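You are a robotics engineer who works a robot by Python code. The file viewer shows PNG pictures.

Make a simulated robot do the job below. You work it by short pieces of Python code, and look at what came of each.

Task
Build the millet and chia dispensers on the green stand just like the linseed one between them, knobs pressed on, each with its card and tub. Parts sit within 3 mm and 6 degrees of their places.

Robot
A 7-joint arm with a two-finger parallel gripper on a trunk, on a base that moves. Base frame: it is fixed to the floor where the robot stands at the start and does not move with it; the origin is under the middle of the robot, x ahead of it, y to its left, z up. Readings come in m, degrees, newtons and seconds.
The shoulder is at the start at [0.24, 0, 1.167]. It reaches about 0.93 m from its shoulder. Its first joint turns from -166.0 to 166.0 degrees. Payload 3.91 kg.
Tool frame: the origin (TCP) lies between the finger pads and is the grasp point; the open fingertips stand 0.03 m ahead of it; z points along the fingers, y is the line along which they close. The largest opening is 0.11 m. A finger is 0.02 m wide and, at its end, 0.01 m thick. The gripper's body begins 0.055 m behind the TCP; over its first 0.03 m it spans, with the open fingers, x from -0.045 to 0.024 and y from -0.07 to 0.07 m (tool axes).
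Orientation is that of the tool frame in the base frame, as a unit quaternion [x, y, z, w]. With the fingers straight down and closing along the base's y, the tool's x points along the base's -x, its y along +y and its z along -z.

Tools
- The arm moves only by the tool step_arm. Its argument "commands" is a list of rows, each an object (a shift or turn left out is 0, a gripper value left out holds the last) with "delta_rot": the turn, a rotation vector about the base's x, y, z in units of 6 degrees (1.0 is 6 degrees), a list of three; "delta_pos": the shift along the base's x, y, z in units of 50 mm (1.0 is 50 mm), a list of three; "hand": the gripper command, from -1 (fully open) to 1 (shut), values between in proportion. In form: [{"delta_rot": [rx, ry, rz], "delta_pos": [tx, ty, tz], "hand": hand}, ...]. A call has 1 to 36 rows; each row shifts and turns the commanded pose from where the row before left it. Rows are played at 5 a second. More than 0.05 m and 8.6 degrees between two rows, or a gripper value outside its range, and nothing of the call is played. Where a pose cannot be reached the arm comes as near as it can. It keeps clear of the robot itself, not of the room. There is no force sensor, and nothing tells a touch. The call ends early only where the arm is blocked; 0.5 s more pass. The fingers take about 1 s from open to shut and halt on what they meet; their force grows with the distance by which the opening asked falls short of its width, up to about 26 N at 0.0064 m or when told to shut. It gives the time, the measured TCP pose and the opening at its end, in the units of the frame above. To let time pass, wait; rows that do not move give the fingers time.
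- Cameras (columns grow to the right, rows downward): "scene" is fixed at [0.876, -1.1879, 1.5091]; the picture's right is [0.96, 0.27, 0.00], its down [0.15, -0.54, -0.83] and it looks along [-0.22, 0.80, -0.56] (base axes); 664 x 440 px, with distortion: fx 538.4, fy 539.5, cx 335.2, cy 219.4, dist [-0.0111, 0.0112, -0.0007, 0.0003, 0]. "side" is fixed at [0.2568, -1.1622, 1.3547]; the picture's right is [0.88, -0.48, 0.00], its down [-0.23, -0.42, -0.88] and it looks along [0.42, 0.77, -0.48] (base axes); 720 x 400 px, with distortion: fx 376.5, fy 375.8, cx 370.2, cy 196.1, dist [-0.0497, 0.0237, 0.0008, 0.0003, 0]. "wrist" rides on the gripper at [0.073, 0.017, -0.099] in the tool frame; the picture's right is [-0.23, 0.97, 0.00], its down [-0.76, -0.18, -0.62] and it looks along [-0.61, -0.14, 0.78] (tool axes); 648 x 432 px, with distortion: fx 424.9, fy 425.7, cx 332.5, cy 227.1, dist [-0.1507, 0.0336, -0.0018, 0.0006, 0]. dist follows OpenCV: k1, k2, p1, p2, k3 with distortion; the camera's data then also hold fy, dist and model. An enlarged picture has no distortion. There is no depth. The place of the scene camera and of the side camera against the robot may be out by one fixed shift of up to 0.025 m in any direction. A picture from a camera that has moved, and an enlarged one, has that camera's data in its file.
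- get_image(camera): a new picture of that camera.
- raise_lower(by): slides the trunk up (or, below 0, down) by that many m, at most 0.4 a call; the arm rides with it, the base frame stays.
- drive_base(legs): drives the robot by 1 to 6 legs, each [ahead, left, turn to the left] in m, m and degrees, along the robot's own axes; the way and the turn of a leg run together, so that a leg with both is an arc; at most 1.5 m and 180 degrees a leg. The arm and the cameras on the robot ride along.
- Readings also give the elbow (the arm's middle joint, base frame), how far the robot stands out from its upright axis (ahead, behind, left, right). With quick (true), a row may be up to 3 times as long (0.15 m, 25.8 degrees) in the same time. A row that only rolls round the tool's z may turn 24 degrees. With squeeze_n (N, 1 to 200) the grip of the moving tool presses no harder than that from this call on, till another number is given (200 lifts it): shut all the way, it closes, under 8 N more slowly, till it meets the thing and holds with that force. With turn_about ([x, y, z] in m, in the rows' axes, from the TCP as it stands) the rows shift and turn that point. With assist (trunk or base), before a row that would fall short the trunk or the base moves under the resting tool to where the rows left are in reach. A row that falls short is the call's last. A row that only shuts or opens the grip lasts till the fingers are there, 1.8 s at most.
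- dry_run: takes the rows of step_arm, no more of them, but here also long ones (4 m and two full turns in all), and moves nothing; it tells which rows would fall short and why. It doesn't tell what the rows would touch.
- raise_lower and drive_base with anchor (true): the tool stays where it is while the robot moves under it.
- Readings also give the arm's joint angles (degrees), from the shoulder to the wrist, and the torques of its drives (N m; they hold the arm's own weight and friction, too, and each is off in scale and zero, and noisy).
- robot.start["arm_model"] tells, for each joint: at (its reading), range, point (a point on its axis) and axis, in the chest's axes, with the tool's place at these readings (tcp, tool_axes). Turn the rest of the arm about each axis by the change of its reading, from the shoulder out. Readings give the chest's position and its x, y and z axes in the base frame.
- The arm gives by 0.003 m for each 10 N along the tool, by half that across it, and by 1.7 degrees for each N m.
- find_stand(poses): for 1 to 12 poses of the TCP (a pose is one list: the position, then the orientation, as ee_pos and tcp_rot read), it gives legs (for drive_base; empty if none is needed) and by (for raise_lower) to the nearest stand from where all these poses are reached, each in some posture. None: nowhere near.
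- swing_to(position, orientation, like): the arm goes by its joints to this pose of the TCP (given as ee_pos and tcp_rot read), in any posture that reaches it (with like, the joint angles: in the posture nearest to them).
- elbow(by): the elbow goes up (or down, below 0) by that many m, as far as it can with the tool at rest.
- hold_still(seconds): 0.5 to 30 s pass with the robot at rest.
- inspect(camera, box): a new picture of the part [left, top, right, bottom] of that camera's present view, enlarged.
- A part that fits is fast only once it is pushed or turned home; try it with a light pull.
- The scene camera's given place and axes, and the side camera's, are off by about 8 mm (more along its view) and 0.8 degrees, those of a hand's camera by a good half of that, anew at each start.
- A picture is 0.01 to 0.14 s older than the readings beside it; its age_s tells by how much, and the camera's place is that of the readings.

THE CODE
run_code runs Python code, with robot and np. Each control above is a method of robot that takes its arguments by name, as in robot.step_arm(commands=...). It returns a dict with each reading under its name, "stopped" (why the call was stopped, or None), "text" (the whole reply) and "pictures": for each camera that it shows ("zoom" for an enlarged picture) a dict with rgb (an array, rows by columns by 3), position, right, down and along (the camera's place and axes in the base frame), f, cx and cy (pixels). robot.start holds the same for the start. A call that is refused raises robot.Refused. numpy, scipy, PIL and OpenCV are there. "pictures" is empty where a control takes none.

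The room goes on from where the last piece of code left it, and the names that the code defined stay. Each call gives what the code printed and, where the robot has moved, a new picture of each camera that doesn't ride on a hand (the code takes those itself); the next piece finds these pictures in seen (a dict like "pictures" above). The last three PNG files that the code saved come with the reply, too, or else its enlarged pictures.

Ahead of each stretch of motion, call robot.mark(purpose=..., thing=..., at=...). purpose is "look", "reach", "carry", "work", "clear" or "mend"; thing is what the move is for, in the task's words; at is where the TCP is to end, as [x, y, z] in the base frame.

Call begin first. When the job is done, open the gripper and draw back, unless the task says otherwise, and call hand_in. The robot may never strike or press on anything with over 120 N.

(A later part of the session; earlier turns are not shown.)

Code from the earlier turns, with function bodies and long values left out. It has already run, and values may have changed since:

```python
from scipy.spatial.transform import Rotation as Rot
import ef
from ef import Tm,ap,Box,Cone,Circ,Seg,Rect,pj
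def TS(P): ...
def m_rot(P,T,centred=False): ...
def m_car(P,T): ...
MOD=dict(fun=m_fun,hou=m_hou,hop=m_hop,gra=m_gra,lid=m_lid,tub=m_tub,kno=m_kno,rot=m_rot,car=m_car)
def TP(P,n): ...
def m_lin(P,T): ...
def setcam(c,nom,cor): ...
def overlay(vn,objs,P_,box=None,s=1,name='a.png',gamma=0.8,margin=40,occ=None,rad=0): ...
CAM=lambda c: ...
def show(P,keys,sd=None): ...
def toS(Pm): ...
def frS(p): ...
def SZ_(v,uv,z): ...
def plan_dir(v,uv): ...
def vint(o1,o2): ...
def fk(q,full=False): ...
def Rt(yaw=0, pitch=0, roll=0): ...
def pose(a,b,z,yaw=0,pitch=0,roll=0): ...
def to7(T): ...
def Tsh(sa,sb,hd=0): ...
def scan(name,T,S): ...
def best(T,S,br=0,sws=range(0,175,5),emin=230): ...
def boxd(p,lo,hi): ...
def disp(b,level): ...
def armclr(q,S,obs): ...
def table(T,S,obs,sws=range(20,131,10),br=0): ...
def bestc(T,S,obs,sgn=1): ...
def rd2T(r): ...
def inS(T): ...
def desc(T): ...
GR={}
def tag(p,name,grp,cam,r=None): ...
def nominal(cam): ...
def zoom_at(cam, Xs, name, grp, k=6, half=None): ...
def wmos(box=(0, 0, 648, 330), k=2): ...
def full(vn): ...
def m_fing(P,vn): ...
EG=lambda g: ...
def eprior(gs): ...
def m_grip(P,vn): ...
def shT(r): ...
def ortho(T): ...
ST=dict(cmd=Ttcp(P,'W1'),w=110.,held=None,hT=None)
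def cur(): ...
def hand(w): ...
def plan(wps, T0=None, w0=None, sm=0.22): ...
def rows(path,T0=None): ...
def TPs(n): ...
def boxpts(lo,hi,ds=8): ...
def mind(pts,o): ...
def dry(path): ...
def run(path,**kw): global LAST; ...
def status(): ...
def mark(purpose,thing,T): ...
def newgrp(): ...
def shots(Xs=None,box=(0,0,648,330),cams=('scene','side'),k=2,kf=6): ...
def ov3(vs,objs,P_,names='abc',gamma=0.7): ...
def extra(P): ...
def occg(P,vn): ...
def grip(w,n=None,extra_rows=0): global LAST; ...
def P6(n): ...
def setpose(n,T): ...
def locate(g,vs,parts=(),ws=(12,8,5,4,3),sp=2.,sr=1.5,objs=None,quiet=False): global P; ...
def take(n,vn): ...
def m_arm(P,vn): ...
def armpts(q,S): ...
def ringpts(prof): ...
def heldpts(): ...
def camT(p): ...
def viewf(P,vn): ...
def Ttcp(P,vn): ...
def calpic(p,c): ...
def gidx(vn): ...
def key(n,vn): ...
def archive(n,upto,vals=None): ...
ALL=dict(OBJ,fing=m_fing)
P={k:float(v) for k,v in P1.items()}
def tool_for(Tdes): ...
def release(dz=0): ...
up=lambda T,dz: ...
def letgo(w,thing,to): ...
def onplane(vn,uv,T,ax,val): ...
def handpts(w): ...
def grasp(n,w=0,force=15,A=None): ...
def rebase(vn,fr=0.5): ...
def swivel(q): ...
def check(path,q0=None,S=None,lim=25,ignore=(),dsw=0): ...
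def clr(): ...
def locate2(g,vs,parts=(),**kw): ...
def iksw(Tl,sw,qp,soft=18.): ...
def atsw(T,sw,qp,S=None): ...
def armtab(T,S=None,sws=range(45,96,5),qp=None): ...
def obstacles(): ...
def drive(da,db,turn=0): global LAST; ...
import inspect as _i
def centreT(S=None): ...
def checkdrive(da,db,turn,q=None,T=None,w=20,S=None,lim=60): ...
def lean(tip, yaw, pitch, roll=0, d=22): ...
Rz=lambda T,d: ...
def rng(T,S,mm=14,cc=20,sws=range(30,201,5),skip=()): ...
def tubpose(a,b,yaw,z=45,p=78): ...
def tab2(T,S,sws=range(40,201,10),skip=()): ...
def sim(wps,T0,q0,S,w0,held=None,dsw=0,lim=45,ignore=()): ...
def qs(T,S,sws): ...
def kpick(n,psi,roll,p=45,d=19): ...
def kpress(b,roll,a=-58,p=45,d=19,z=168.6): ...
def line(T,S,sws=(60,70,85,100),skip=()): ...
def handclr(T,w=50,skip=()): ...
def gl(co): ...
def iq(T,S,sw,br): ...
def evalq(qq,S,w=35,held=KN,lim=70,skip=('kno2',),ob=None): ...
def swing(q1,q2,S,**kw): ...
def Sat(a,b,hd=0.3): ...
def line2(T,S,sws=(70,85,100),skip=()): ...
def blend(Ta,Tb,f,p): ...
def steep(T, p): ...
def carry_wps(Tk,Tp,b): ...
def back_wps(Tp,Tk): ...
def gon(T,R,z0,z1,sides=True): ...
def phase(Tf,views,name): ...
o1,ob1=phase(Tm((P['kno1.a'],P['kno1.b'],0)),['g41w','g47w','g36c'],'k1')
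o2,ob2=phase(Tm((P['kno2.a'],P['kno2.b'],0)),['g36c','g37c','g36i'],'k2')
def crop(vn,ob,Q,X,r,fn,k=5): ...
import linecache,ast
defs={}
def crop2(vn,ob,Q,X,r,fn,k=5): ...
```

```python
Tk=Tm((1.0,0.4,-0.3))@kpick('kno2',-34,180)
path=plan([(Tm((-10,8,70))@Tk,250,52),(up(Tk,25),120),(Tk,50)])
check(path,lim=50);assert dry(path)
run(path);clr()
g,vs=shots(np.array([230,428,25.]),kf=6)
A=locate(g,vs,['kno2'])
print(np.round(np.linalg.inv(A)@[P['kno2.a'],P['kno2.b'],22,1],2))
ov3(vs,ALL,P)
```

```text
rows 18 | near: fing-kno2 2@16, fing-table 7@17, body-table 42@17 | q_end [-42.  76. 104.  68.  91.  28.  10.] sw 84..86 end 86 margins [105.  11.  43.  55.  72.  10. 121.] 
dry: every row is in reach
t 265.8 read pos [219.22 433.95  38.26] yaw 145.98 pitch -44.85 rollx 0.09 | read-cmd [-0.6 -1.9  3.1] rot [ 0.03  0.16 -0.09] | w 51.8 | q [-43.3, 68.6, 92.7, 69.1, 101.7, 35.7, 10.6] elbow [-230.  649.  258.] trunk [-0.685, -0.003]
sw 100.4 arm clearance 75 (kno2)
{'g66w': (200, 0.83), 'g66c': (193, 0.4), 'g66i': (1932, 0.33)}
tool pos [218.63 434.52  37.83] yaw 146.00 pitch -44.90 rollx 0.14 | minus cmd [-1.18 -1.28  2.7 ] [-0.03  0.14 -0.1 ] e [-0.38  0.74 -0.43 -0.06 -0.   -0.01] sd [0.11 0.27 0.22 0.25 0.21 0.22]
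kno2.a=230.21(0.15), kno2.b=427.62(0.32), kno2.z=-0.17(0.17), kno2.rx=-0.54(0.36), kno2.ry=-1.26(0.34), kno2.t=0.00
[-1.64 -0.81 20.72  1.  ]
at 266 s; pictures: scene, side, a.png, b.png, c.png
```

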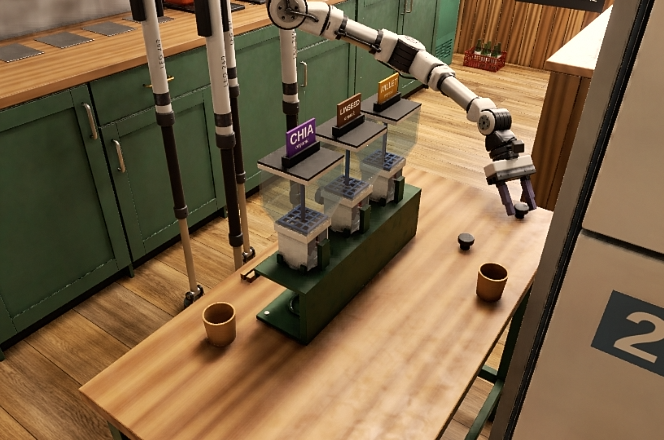

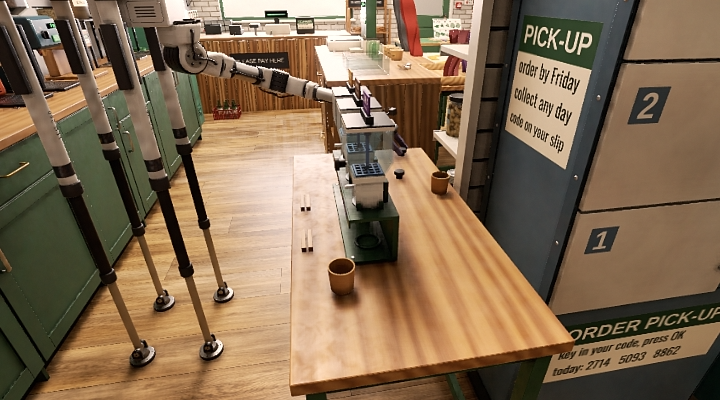

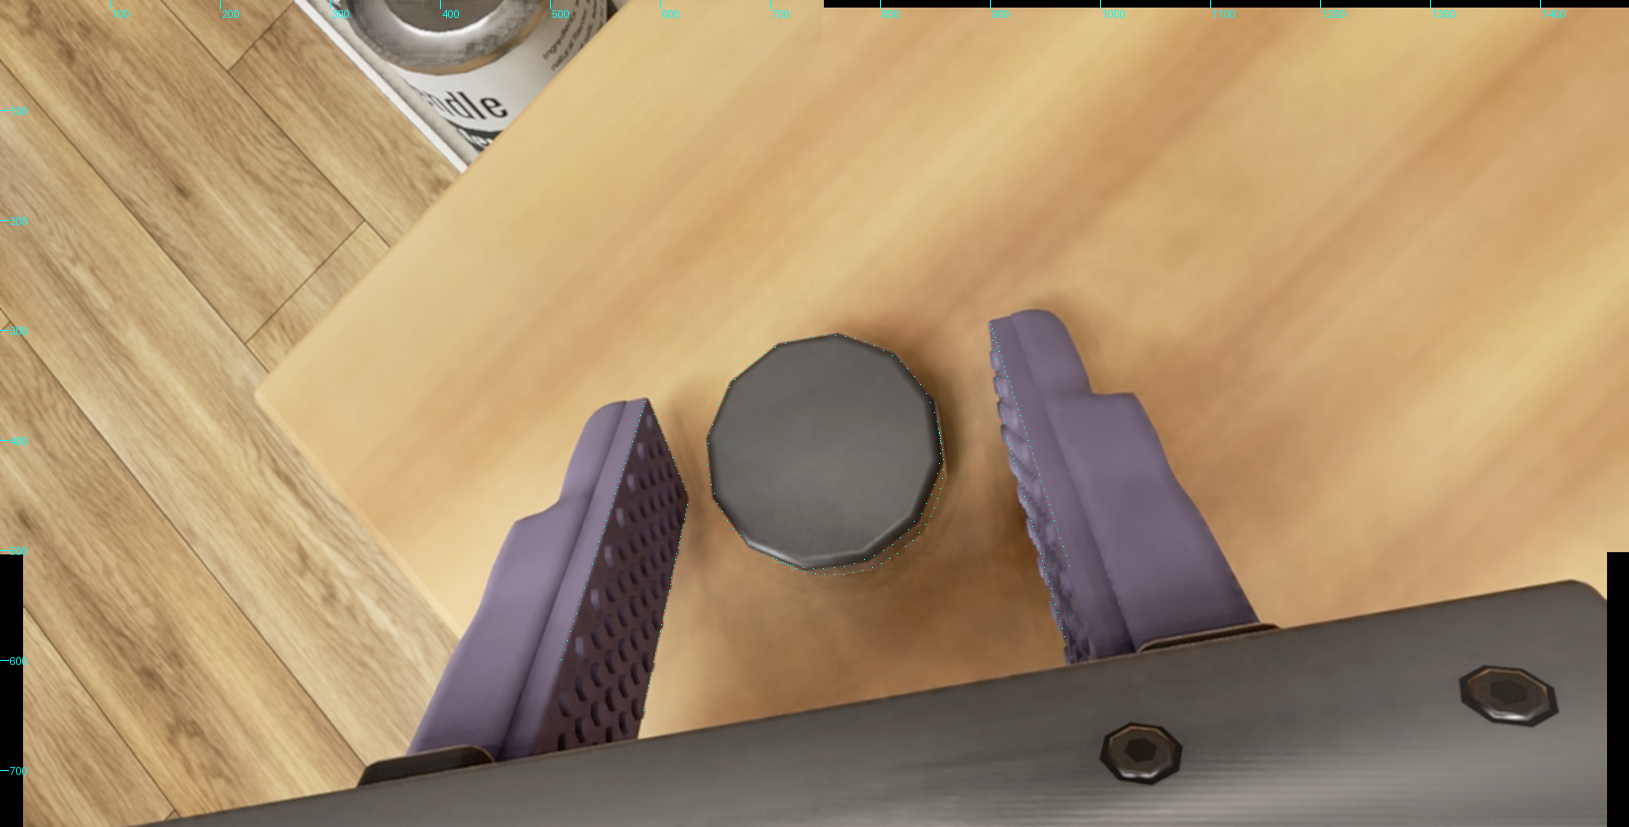

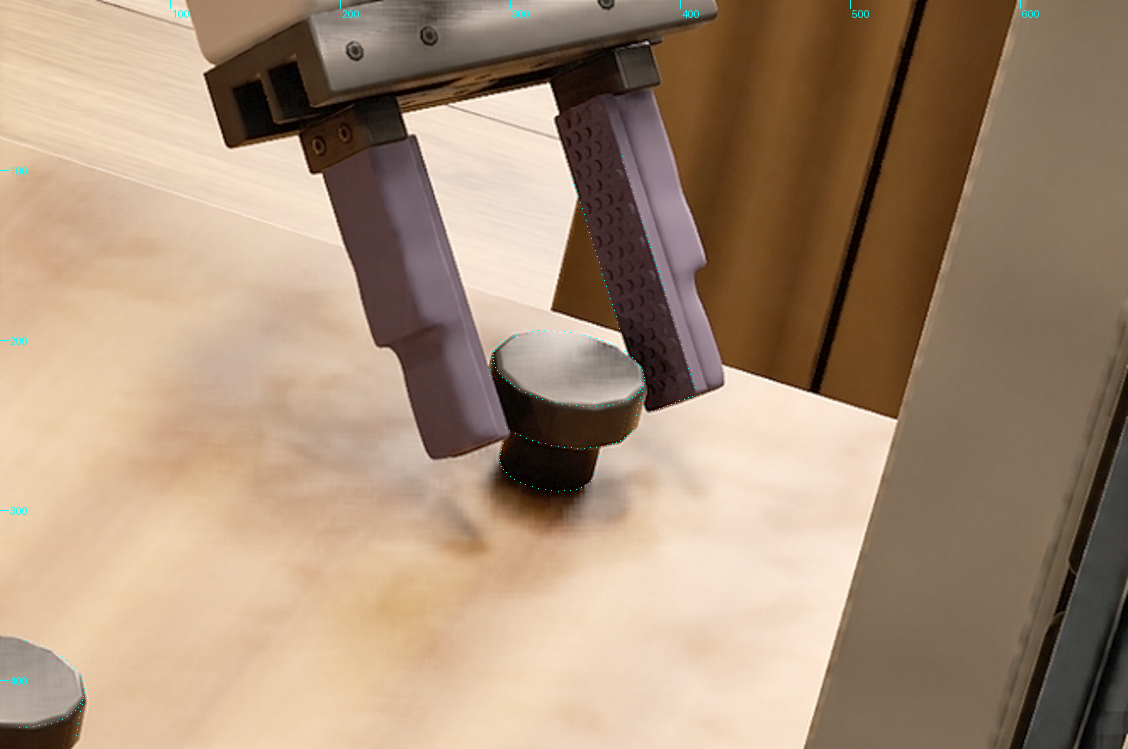

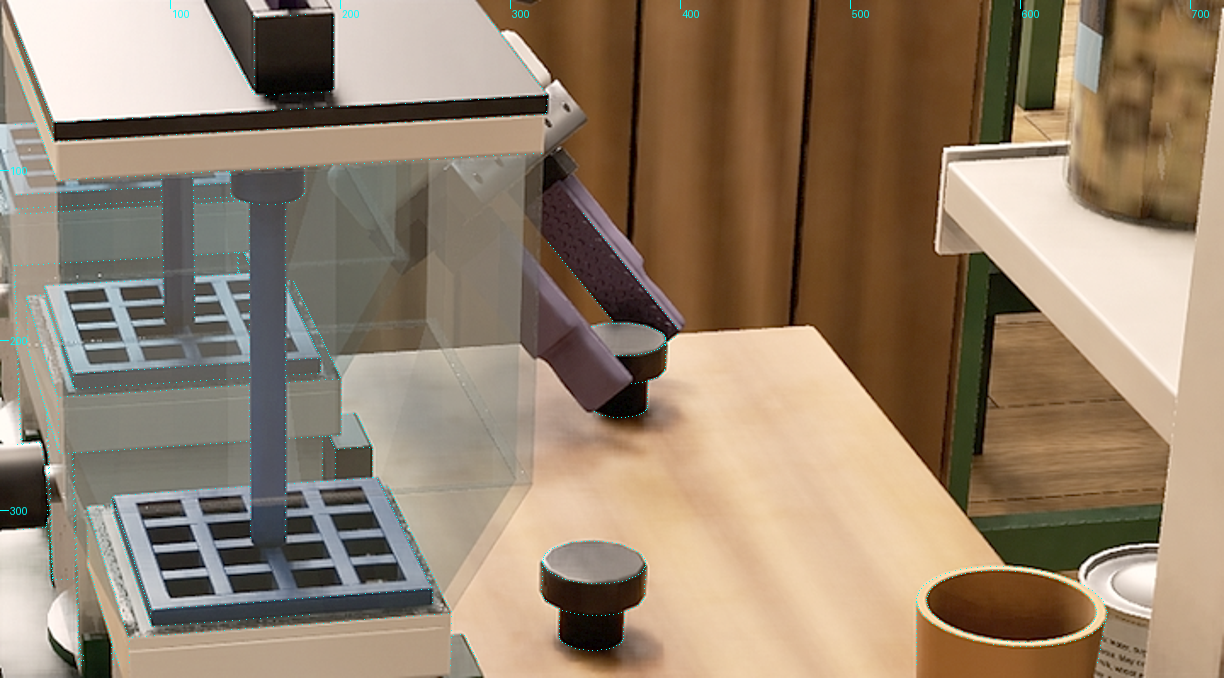

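```python
def m_kno12(P,T):
    R=17.7;V=[(R*np.cos(np.radians(30*i)),R*np.sin(np.radians(30*i))) for i in range(13)]
    return [ef.Cone(T,0,16,P['nr'],ed='sb'),ef.Cone(T,16.2,26.7,R*0.955,ed='')]+[ef.Seg(T,(*V[i],z),(*V[i+1],z)) for i in range(12) for z in(16,26.9)]+[ef.Seg(T,(*V[i],16),(*V[i],26.9)) for i in range(12)]
MOD['kno']=m_kno12
P['kno1.t']=14.5
for t0 in(5,11,17):
    Q=dict(P);Q.update({'kno2.a':230.0,'kno2.b':427.8,'kno2.z':0,'kno2.rx':0,'kno2.ry':0,'kno2.t':t0})
    fr=EG(g)+['kno2.a','kno2.b','kno2.t'];pr_={k:(0,1.5 if i<3 else .3) for i,k in enumerate(EG(g))};pr_.update({'kno2.a':(230,1),'kno2.b':(427.8,1),'kno2.t':(t0,20)})
    Q,sd=ef.fit(Q,fr,ALL,viewf,vs,ws=(6,4,3,3,2),ds=1.0,occ=occg,prior=pr_);A=inS(Ttcp(Q,vs[0]))
    print(np.round([Q[k] for k in fr],2),np.round(np.linalg.inv(A)@[Q['kno2.a'],Q['kno2.b'],22,1],2))
    if t0==11: Qb=Q
P=Qb;A=inS(Ttcp(P,vs[0]))
crop2(vs[0],ALL,P,[230,428,22],150,'a.png',3)
```

```text
{'g66w': (456, 0.65), 'g66c': (416, 0.38), 'g66i': (3269, 0.35)}
[ -0.07   0.58  -0.81   0.2    0.02   0.33 229.98 427.93   8.95] [-1.77 -0.67 19.98  1.  ]
{'g66w': (457, 0.65), 'g66c': (412, 0.37), 'g66i': (3268, 0.35)}
[ -0.06   0.58  -0.82   0.21   0.     0.32 229.98 427.93   9.02] [-1.77 -0.66 19.97  1.  ]
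{'g66w': (455, 0.81), 'g66c': (401, 0.36), 'g66i': (3267, 0.35)}
[ -0.07   0.65  -0.86   0.15  -0.05   0.25 229.98 427.87  11.16] [-1.71 -0.59 20.01  1.  ]
at 266 s; pictures: a.png
```

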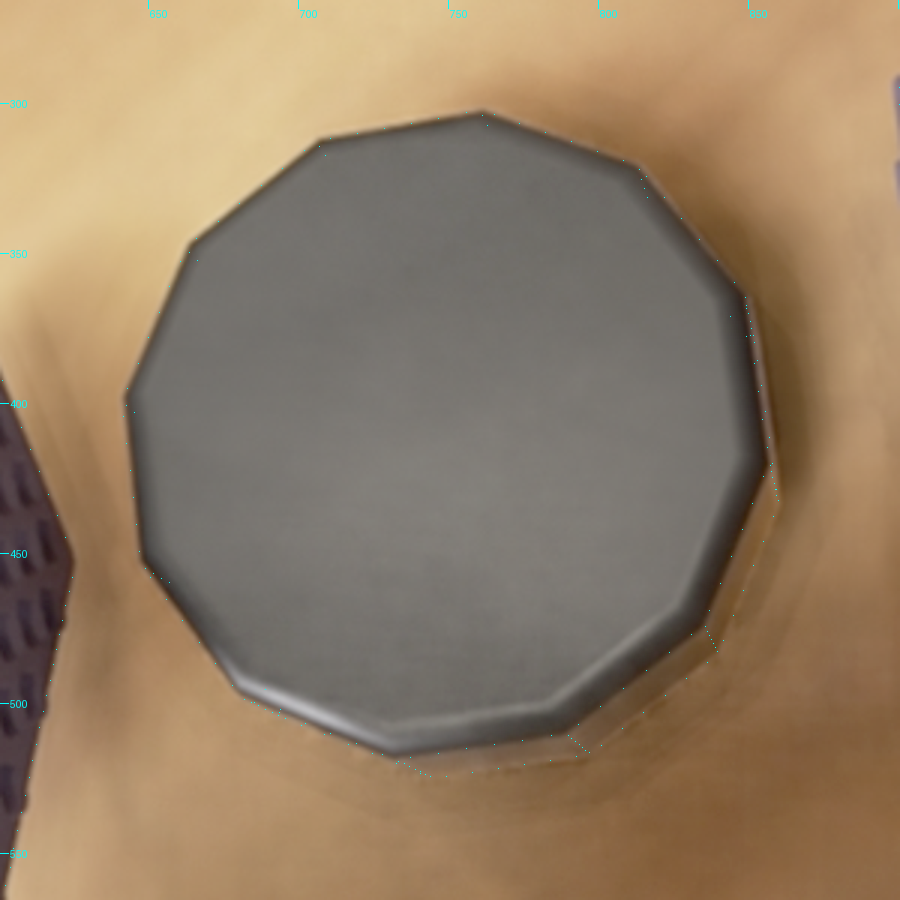

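```python
T0=cur();d=A[:3,:3]@[-1.5,-0.5,1.0];T1=Tm(d)@T0
Kc=np.array([P['kno2.a'],P['kno2.b'],0]);T1=Tm(Kc)@Tm(rz=-2.0)@Tm(-Kc)@T1
run([(blend(T0,T1,0.6,0.4*T0[:3,3]+0.6*T1[:3,3]),47),(T1,42)])
A2=T1@np.linalg.inv(T0)@A
grasp('kno2',0,200,A=A2)
def klocate(g,vs,n,extra=(),sp=0.7,sr=0.7,objs=None):
    # the held knob's pose is fitted relative to the tool, so it works in any attitude
    global P
    hT=ST['hT'];ob={k:f for k,f in (objs or ALL).items() if k!=n};Q=dict(P);ks=['h%d'%i for i in range(6)];Q.update({k:0. for k in ks})
    Dk=lambda Q:Tm((0,0,22))@Tm((Q['h0'],Q['h1'],Q['h2']),Q['h3'],Q['h4'],Q['h5'])@Tm((0,0,-22))
    ob['held']=lambda Q,vn:m_kno12(Q,Ttcp(Q,vs[0])@hT@Dk(Q))
    fr=EG(g)+ks+list(extra);pr_={k:(0,1.5 if i<3 else .3) for i,k in enumerate(EG(g))};pr_.update({k:(0,sp if i<3 else sr) for i,k in enumerate(ks)});pr_['h5']=(0,3);pr_.update({k:(Q[k],1.5) for k in extra})
    Q,sd=ef.fit(Q,fr,ob,viewf,vs,ws=(10,7,5,4,3,3),ds=1.2,occ=occg,prior=pr_)
    A=inS(Ttcp(Q,vs[0]));c=inS(GR[g]['cmdT']);h2=hT@Dk(Q);K=A@h2
    print('tool',desc(A),'| minus cmd',np.round(A[:3,3]-c[:3,3],2),np.round(np.degrees(Rot.from_matrix(A[:3,:3]@c[:3,:3].T).as_rotvec()),2),'sd',np.round([sd[k] for k in EG(g)],2))
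    print('slip',np.round([Q[k] for k in ks],2),'sd',np.round([sd[k] for k in ks],2),'cap centre in tool',np.round(ap(h2,[0,0,22]),2),'axis in tool',np.round(h2[:3,2],3))
    print('knob hub end',np.round(K[:3,3],2),'cap front',np.round(ap(K,[0,0,27.5]),2),'axis',np.round(K[:3,2],4),'x',np.round(K[:3,0],3),{k:round(Q[k],2) for k in extra})
    P=Q;return A,K,h2,ob
g,vs=shots(np.array([230,428,25.]),kf=6)
A,K,h2,ob=klocate(g,vs,'kno2')
ov3(vs[:2],ob,P)
```

```text
t 266.7 read pos [221.42 435.24  34.66] yaw 143.97 pitch -44.90 rollx -0.07 | read-cmd [ 1.3 -1.5  1.3] rot [0.1  0.05 0.02] | w 41.7 | q [-42.9, 68.1, 91.8, 67.4, 98.3, 36.4, 16.2] elbow [-225.  646.  251.] trunk [-0.685, -0.003]
t 267.6 read pos [221.45 435.14  34.56] yaw 143.97 pitch -44.90 rollx -0.07 | read-cmd [ 1.4 -1.6  1.2] rot [0.1  0.05 0.02] | w 34.2 | q [-42.9, 68.1, 91.8, 67.4, 98.3, 36.4, 16.2] elbow [-225.  646.  251.] trunk [-0.685, -0.003]
{'g67w': (267, 0.51), 'g67c': (300, 0.43), 'g67i': (3000, 0.36)}
tool pos [220.03 435.63  35.24] yaw 144.07 pitch -44.88 rollx 0.04 | minus cmd [-0.05 -1.14  1.87] [0.05 0.11 0.04] sd [0.09 0.21 0.17 0.24 0.19 0.2 ]
slip [-0.66  0.28  0.47 -0.2  -0.29 -2.37] sd [0.05 0.03 0.15 0.31 0.3  0.23] cap centre in tool [-0.41  0.1  18.18] axis in tool [ 0.699 -0.    -0.715]
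knob hub end [230.28 428.04   0.07] cap front [230.07 428.21  27.57] axis [-0.007  0.006  1.   ] x [0.994 0.113 0.007] {}
at 268 s; pictures: scene, side, a.png, b.png
```

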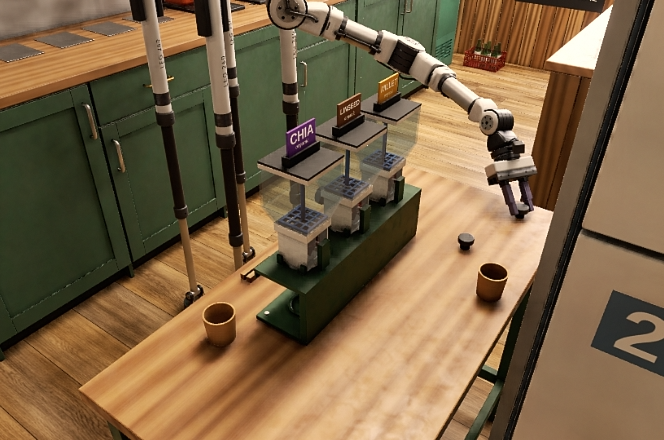

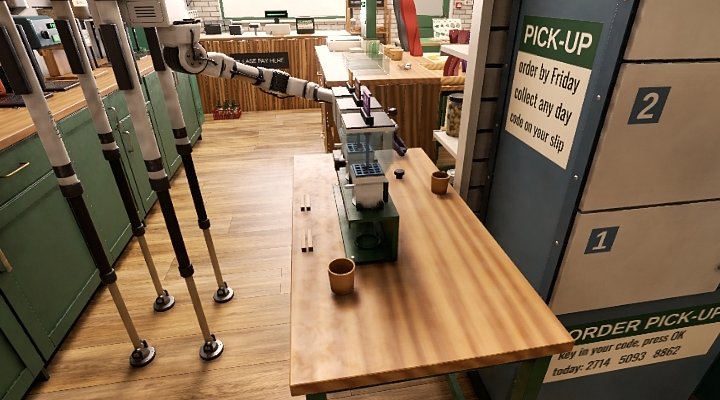

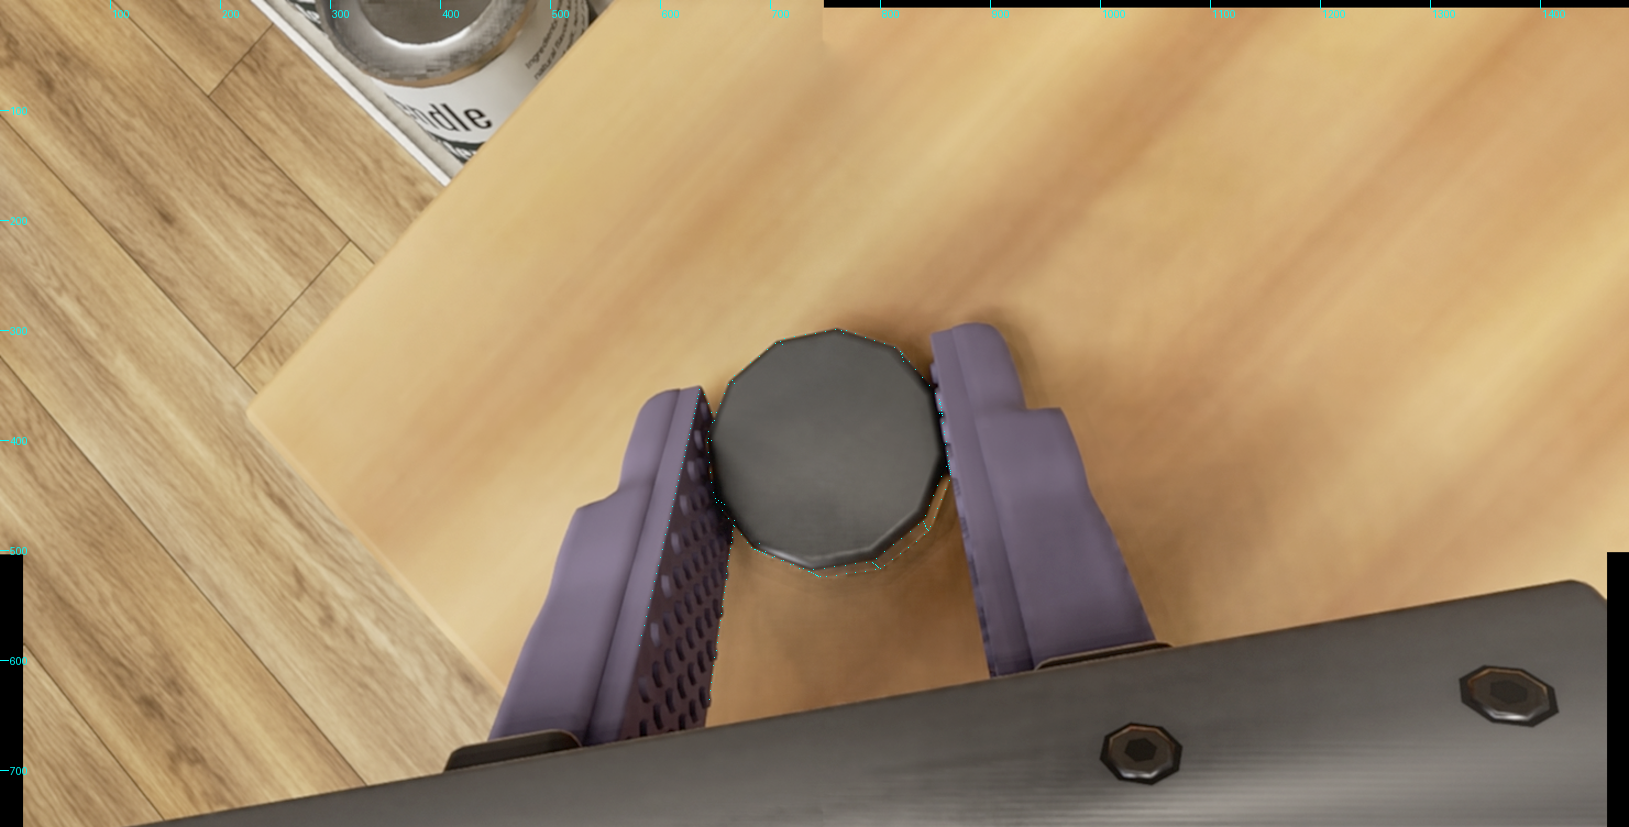

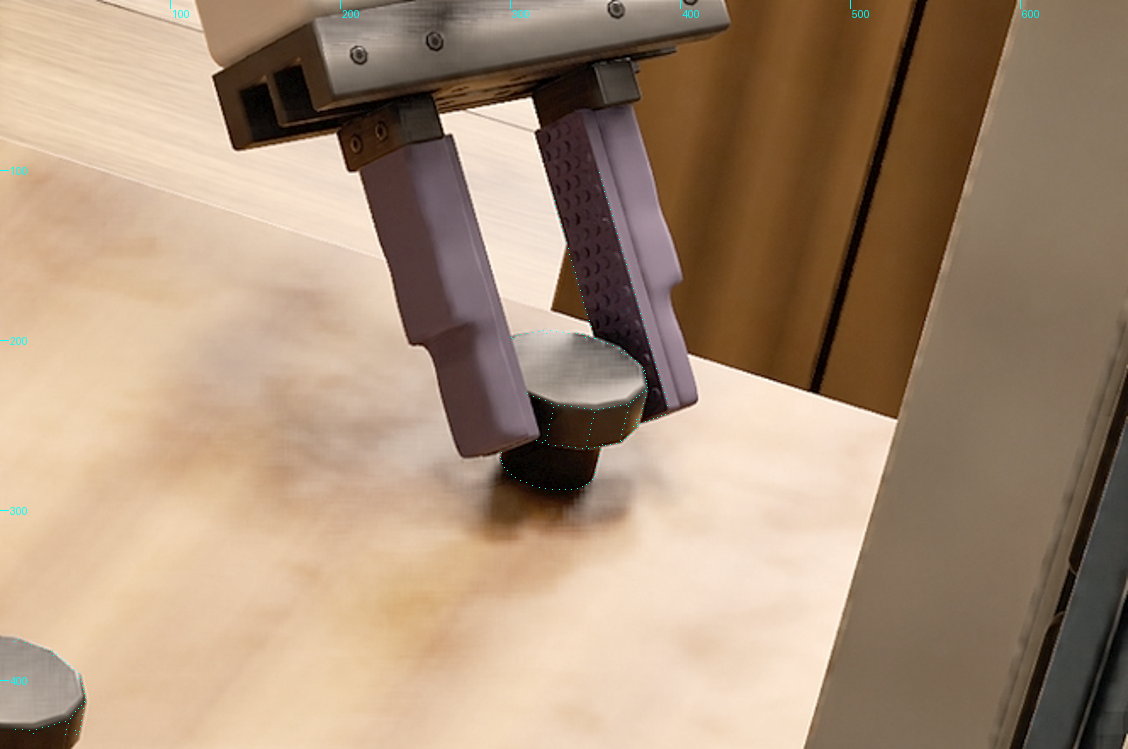

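```python
Kv=Tm((230.15,428.15,0),rz=6.5);ST['hT']=np.linalg.inv(A)@Kv;print(np.round(ap(ST['hT'],[0,0,22]),2),np.round(ST['hT'][:3,2],4))
Tl_=Tm((P['Lka']+P['nZ'],0,P['Lkz']),ry=-90)
oS,obS=phase(Tl_,['g38i','g34i','g42i','g46i'],'sample')
crop2('g42i',obS,oS[0],[-55,0,169],60,'a.png',6);crop2('g42i',obS,oS[1],[-55,0,169],60,'b.png',6)
Tk=cur();Tp=kpress(-135.8,0,-125)
for dsw in(-15,15,0):
    path=plan(carry_wps(Tk,Tp,-135));check(path,lim=50,dsw=dsw)
dry(path)
print(armtab(kpress(-135.8,0,-54),sws=range(60,125,8)))
```

```text
[-0.43  0.1  18.26] [ 0.706  0.001 -0.709]
{'g38i': (207, 0.53), 'g34i': (323, 0.43), 'g42i': (319, 0.39), 'g46i': (318, 0.47)}
sample 0 -> [-3.45 17.72  0.17 -0.08  0.1 ] 0.34
{'g38i': (196, 0.48), 'g34i': (318, 0.44), 'g42i': (320, 0.43), 'g46i': (316, 0.47)}
sample 10 -> [ 7.85 17.48 -0.78 -0.44  0.2 ] 0.3
{'g38i': (207, 0.53), 'g34i': (325, 0.44), 'g42i': (321, 0.39), 'g46i': (320, 0.47)}
sample 20 -> [26.55 17.71  0.18 -0.08  0.1 ] 0.34
rows 28 | near: held-table -1@0, fing-table 6@0, body-table 42@0, fing-stand 48@15 | q_end [ 34.  89.  98.  73. 132.  96.  73.] sw 84..86 end 84 margins [114.  34.  43.  14.  32.  16.  99.] 
rows 28 | near: held-table -1@0, fing-table 6@0, body-table 42@0, fing-stand 48@15 | q_end [ 34.  89.  98.  73. 132.  96.  73.] sw 84..116 end 84 margins [111.  34.  49.  14.  31.  16.  99.] 
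rows 28 | near: held-table -1@0, fing-table 6@0, body-table 42@0, fing-stand 48@15 | q_end [ 34.  89.  98.  73. 132.  96.  73.] sw 84..101 end 84 margins [112.  34.  48.  14.  32.  16.  99.] 
dry: every row is in reach
60:m23 c58 | 68:m27 c58 | 76:m29 c58 | 84:m26 c58 | 92:m23 c58 | 100:m20 c58 | 108:m18 c58 | 116:m17 c58 | 124:m16 c58
at 268 s; pictures: scene, side, a.png, b.png
```

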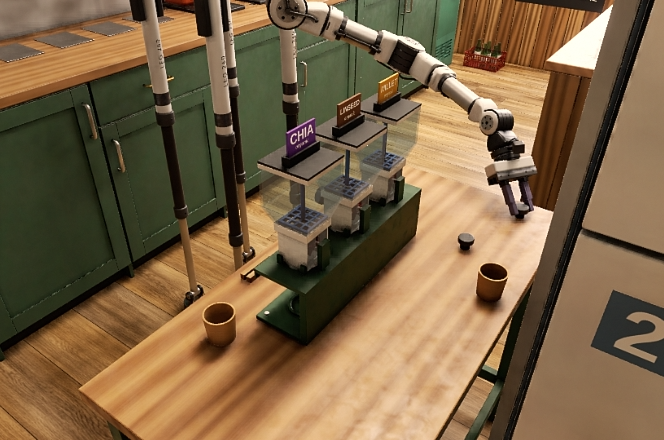

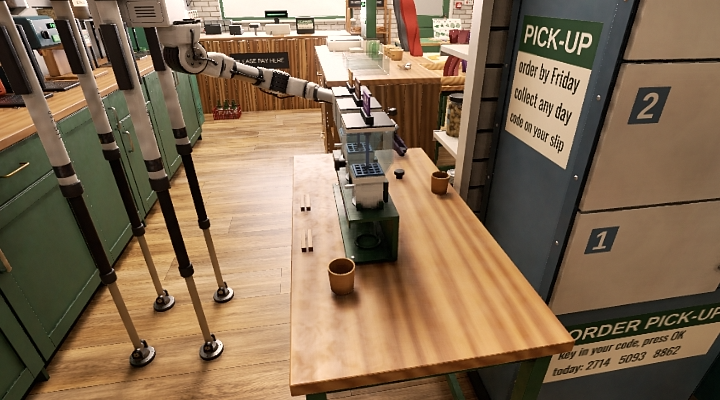

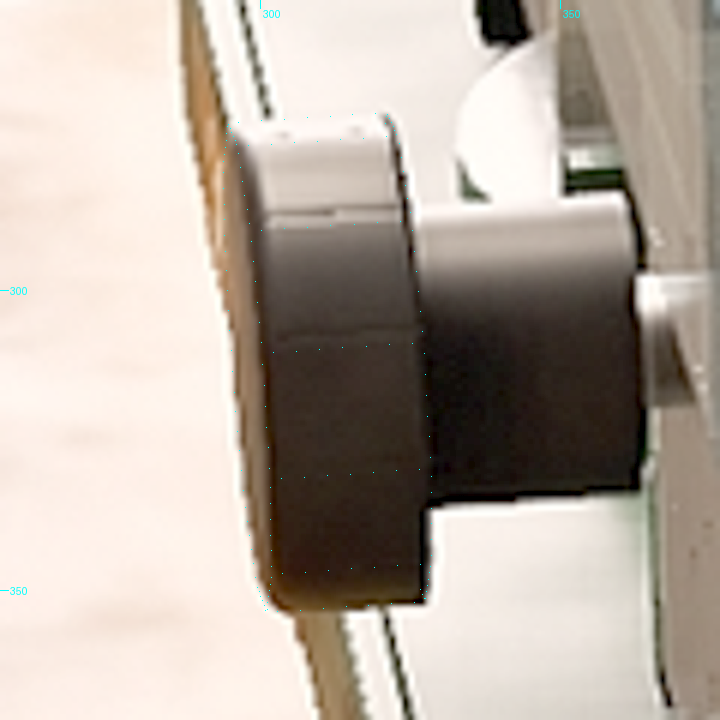

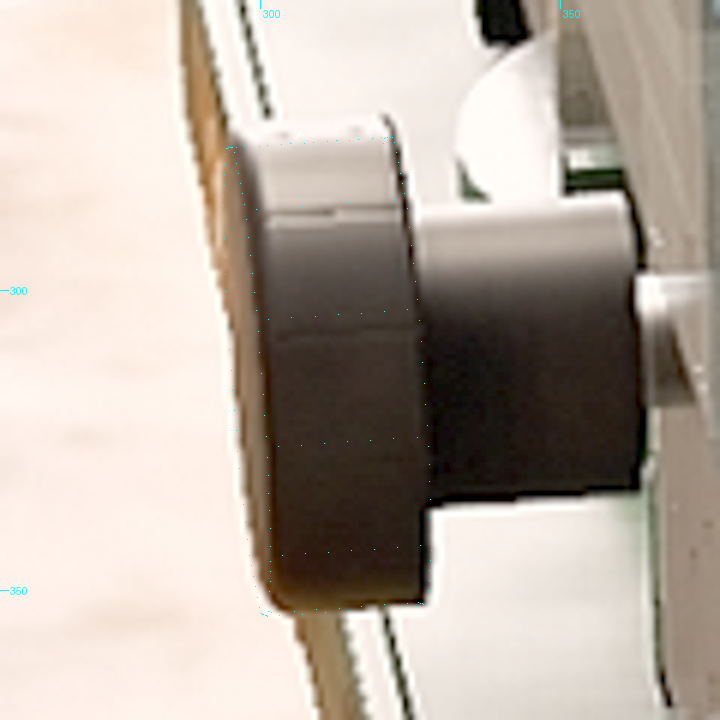

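```python
def kp2(b,a,z=168.6,spin=-15): return Tm((a,b,z),rx=spin)@pose(0,0,0,0,45,0)@Tm((0,0,-18.3))
Tp=kp2(-135.8,-120,149)
wps=[(Tm((-3,5,45))@Tk,120),(steep(blend(Tk,Tp,0.2,(60,335,105)),35),250),(steep(blend(Tk,Tp,0.5,(-115,305,110)),20),250),(steep(blend(Tk,Tp,0.68,(-165,140,140)),25),250),(blend(Tk,Tp,0.97,(-155,-100,160)),250),(Tp,100)]
path=plan(wps)
for dsw in(-15,15,0): check(path,lim=50,dsw=dsw)
assert dry(path)
mark('carry','chia knob',kp2(-135.8,-58))
run(path);clr()
g,vs=shots(np.array([-70,-135,165.]),kf=6)
A,K,h2,ob=klocate(g,vs,'kno2')
ov3(vs,ob,P)
```

```text
rows 27 | near: held-table -1@0, fing-table 6@0, body-table 42@0, held-stand 46@26, held-rot1 46@26, held-fun1 48@26, fing-stand 48@14 | q_end [ 27.  86.  99.  82. 140.  88.  59.] sw 86..86 end 86 margins [114.  35.  42.  14.  24.  22. 113.] 
rows 27 | near: held-table -1@0, fing-table 6@0, body-table 42@0, held-stand 46@26, held-rot1 46@26, held-fun1 48@26, fing-stand 48@14 | q_end [ 27.  79.  91.  82. 147.  91.  64.] sw 96..116 end 96 margins [110.  45.  53.  14.  16.  16. 108.] 
rows 27 | near: held-table -1@0, fing-table 6@0, body-table 42@0, held-stand 46@26, held-rot1 46@26, held-fun1 48@26, fing-stand 48@14 | q_end [ 27.  79.  91.  82. 147.  91.  64.] sw 96..101 end 96 margins [112.  45.  48.  14.  16.  16. 108.] 
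dry: every row is in reach
t 273.4 read pos [-131.44 -132.28  161.36] yaw 14.59 pitch 43.07 rollx -20.97 | read-cmd [ 1.5  0.2 -0.1] rot [-0.16 -0.03 -0.07] | w 34.2 | q [31.4, 100.0, 115.6, 82.5, 124.3, 76.6, 49.2] elbow [-205.  236.  437.] trunk [-0.685, -0.003]
sw 63.9 arm clearance 124 (hop1)
{'g68w': (1448, 0.61), 'g68c': (1345, 0.34), 'g68i': (2386, 0.36)}
tool pos [-132.51 -133.08  161.79] yaw 14.57 pitch 43.09 rollx -21.07 | minus cmd [ 0.43 -0.63  0.29] [-0.22 -0.07 -0.16] sd [0.05 0.06 0.05 0.02 0.02 0.02]
slip [ 0.16 -0.03 -0.51  0.4  -0.47  1.46] sd [0.04 0.03 0.07 0.21 0.17 0.22] cap centre in tool [-0.69  0.01 18.72] axis in tool [ 0.705  0.011 -0.709]
knob hub end [ -96.78 -136.77  149.52] cap front [-124.28 -136.37  149.49] axis [-1.     0.015 -0.001] x [-0.012 -0.858 -0.513] {}
at 273 s; pictures: scene, side, a.png, b.png, c.png
```

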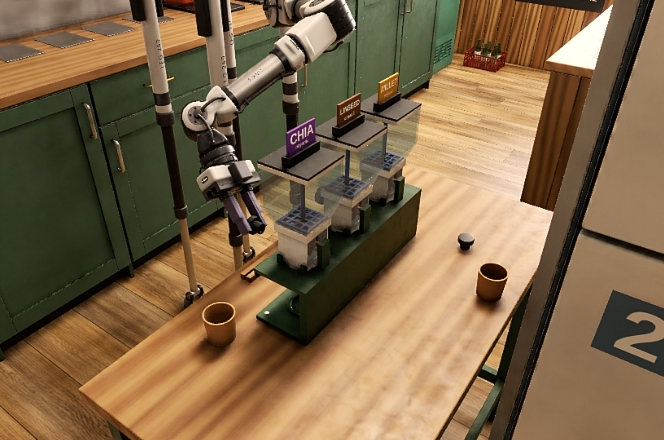

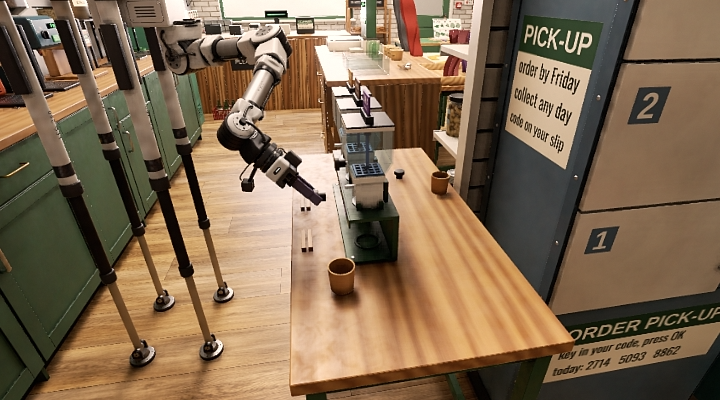

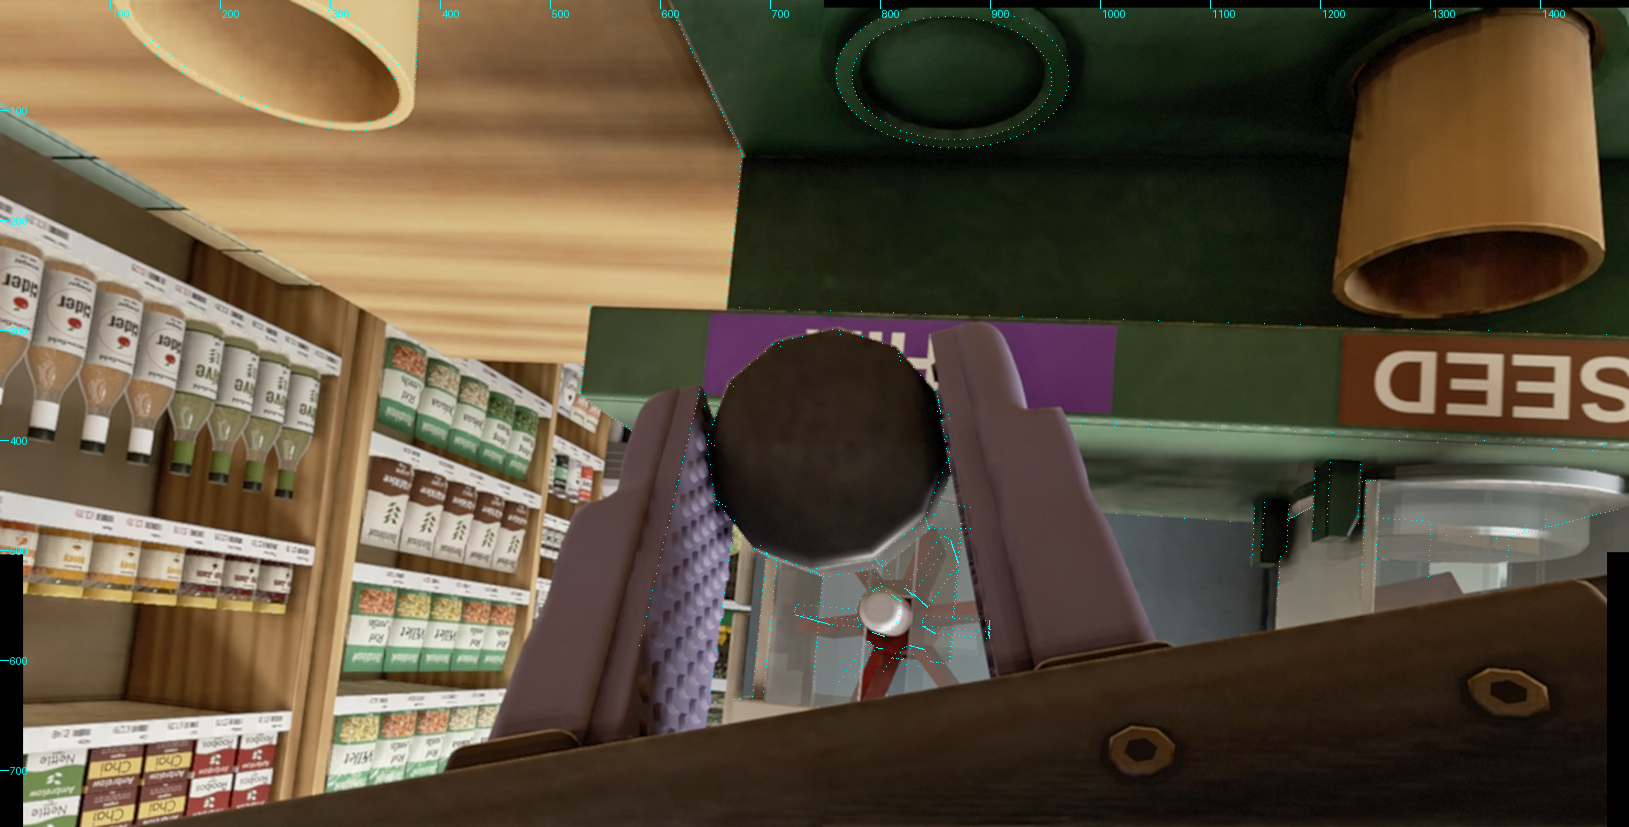

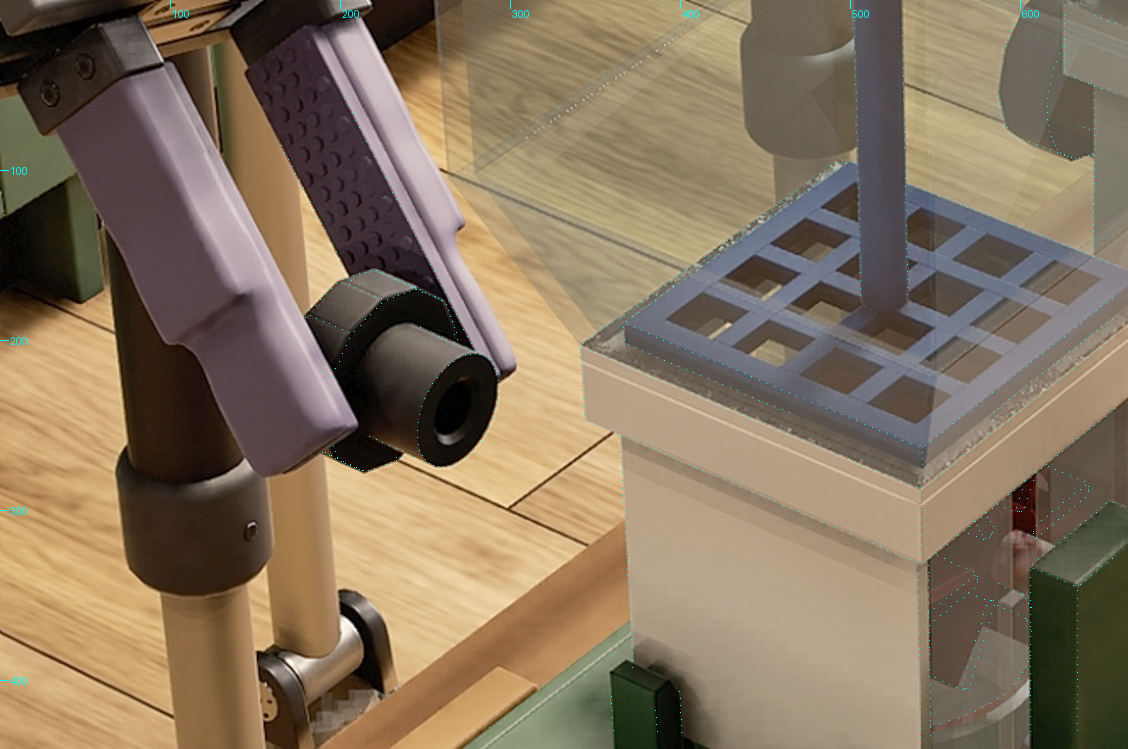

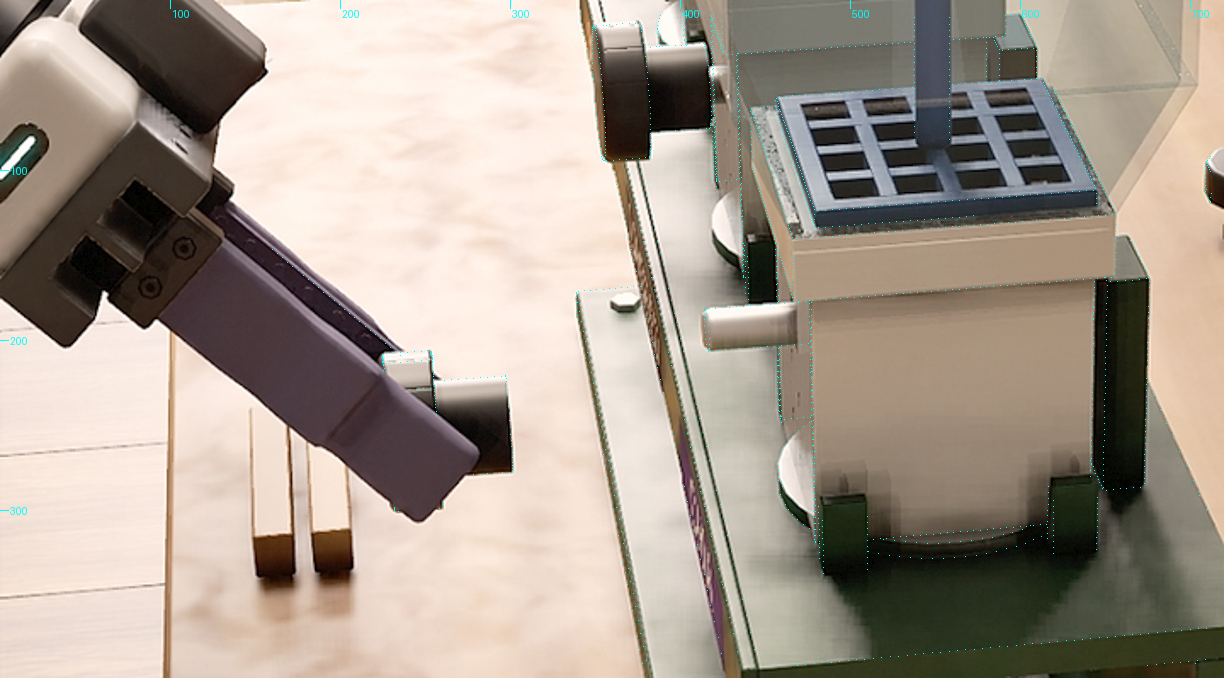

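```python
print({k:round(P[k],2) for k in('rz','rL','rR','rT','rh_','rS','ra','rLg')})
def rfit(vs,ob,n,b0,spins=(-15,0,15),rot0=None):
    best=None
    for s0 in spins:
        Q=dict(P);Q.update(xa=-0.5 if rot0 is None else rot0,xb=b0,xz=168.8,xs=s0,xp=0.,xy=0.)
        Tr=lambda Q:Tm((Q['xa'],Q['xb'],Q['xz']),0,Q['xp'],Q['xy'])@Tm(rx=Q['xs'])
        o=dict(ob);o[n]=lambda Q,vn:m_rot(Q,TS(Q)@Tr(Q),True)
        Q,sd=ef.fit(Q,['xa','xb','xz','xs','xp','xy'],o,viewf,vs,ws=(8,6,4,3,3),ds=1.0,occ=occg,prior={'xa':(Q['xa'],1),'xb':(b0,1),'xz':(168.8,.5),'xs':(s0,15),'xp':(0,.3),'xy':(0,.5)})
        print(np.round([Q[k] for k in('xa','xb','xz','xs','xp','xy')],2),'end',np.round(ap(Tr(Q),[-P['rLg'],0,0]),2),'sd',np.round([sd[k] for k in('xa','xb','xz','xs')],2))
        if best is None or sd['xs']<best[2]: best=(Q,o,sd['xs'])
    return best[:2]
Qr,orr=rfit(vs,ob,'rot1',-135.8)
crop2(vs[0],orr,Qr,[-40,-135.8,168.8],130,'a.png',4)
overlay(vs[0],{'stand':ALL['stand']},Qr,(660,430,260,260),4,'b.png',0.8,occ=occg)
crop2(vs[2],orr,Qr,[-45,-135.8,168.8],70,'c.png',6)
```

```text
{'rz': 21.45, 'rL': 25.84, 'rR': 23.87, 'rT': 1.3, 'rh_': 8.0, 'rS': 36.93, 'ra': 4.74, 'rLg': 50.86}
{'g68w': (1756, 0.53), 'g68c': (1541, 0.32), 'g68i': (2610, 0.35)}
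[  -0.29 -135.21  168.35  -11.36    0.03   -0.06] end [ -51.14 -135.15  168.38] sd [0.07 0.04 0.03 0.12]
{'g68w': (1616, 0.58), 'g68c': (1496, 0.33), 'g68i': (2607, 0.35)}
[  -0.27 -135.62  168.7     2.43   -0.38   -0.58] end [ -51.12 -135.1   168.37] sd [0.09 0.05 0.05 0.19]
{'g68w': (1544, 0.54), 'g68c': (1469, 0.32), 'g68i': (2613, 0.35)}
[   0.01 -136.1   169.13   14.94   -0.18   -0.06] end [ -50.85 -136.05  168.97] sd [0.09 0.04 0.05 0.16]
at 273 s; pictures: a.png, b.png, c.png
```

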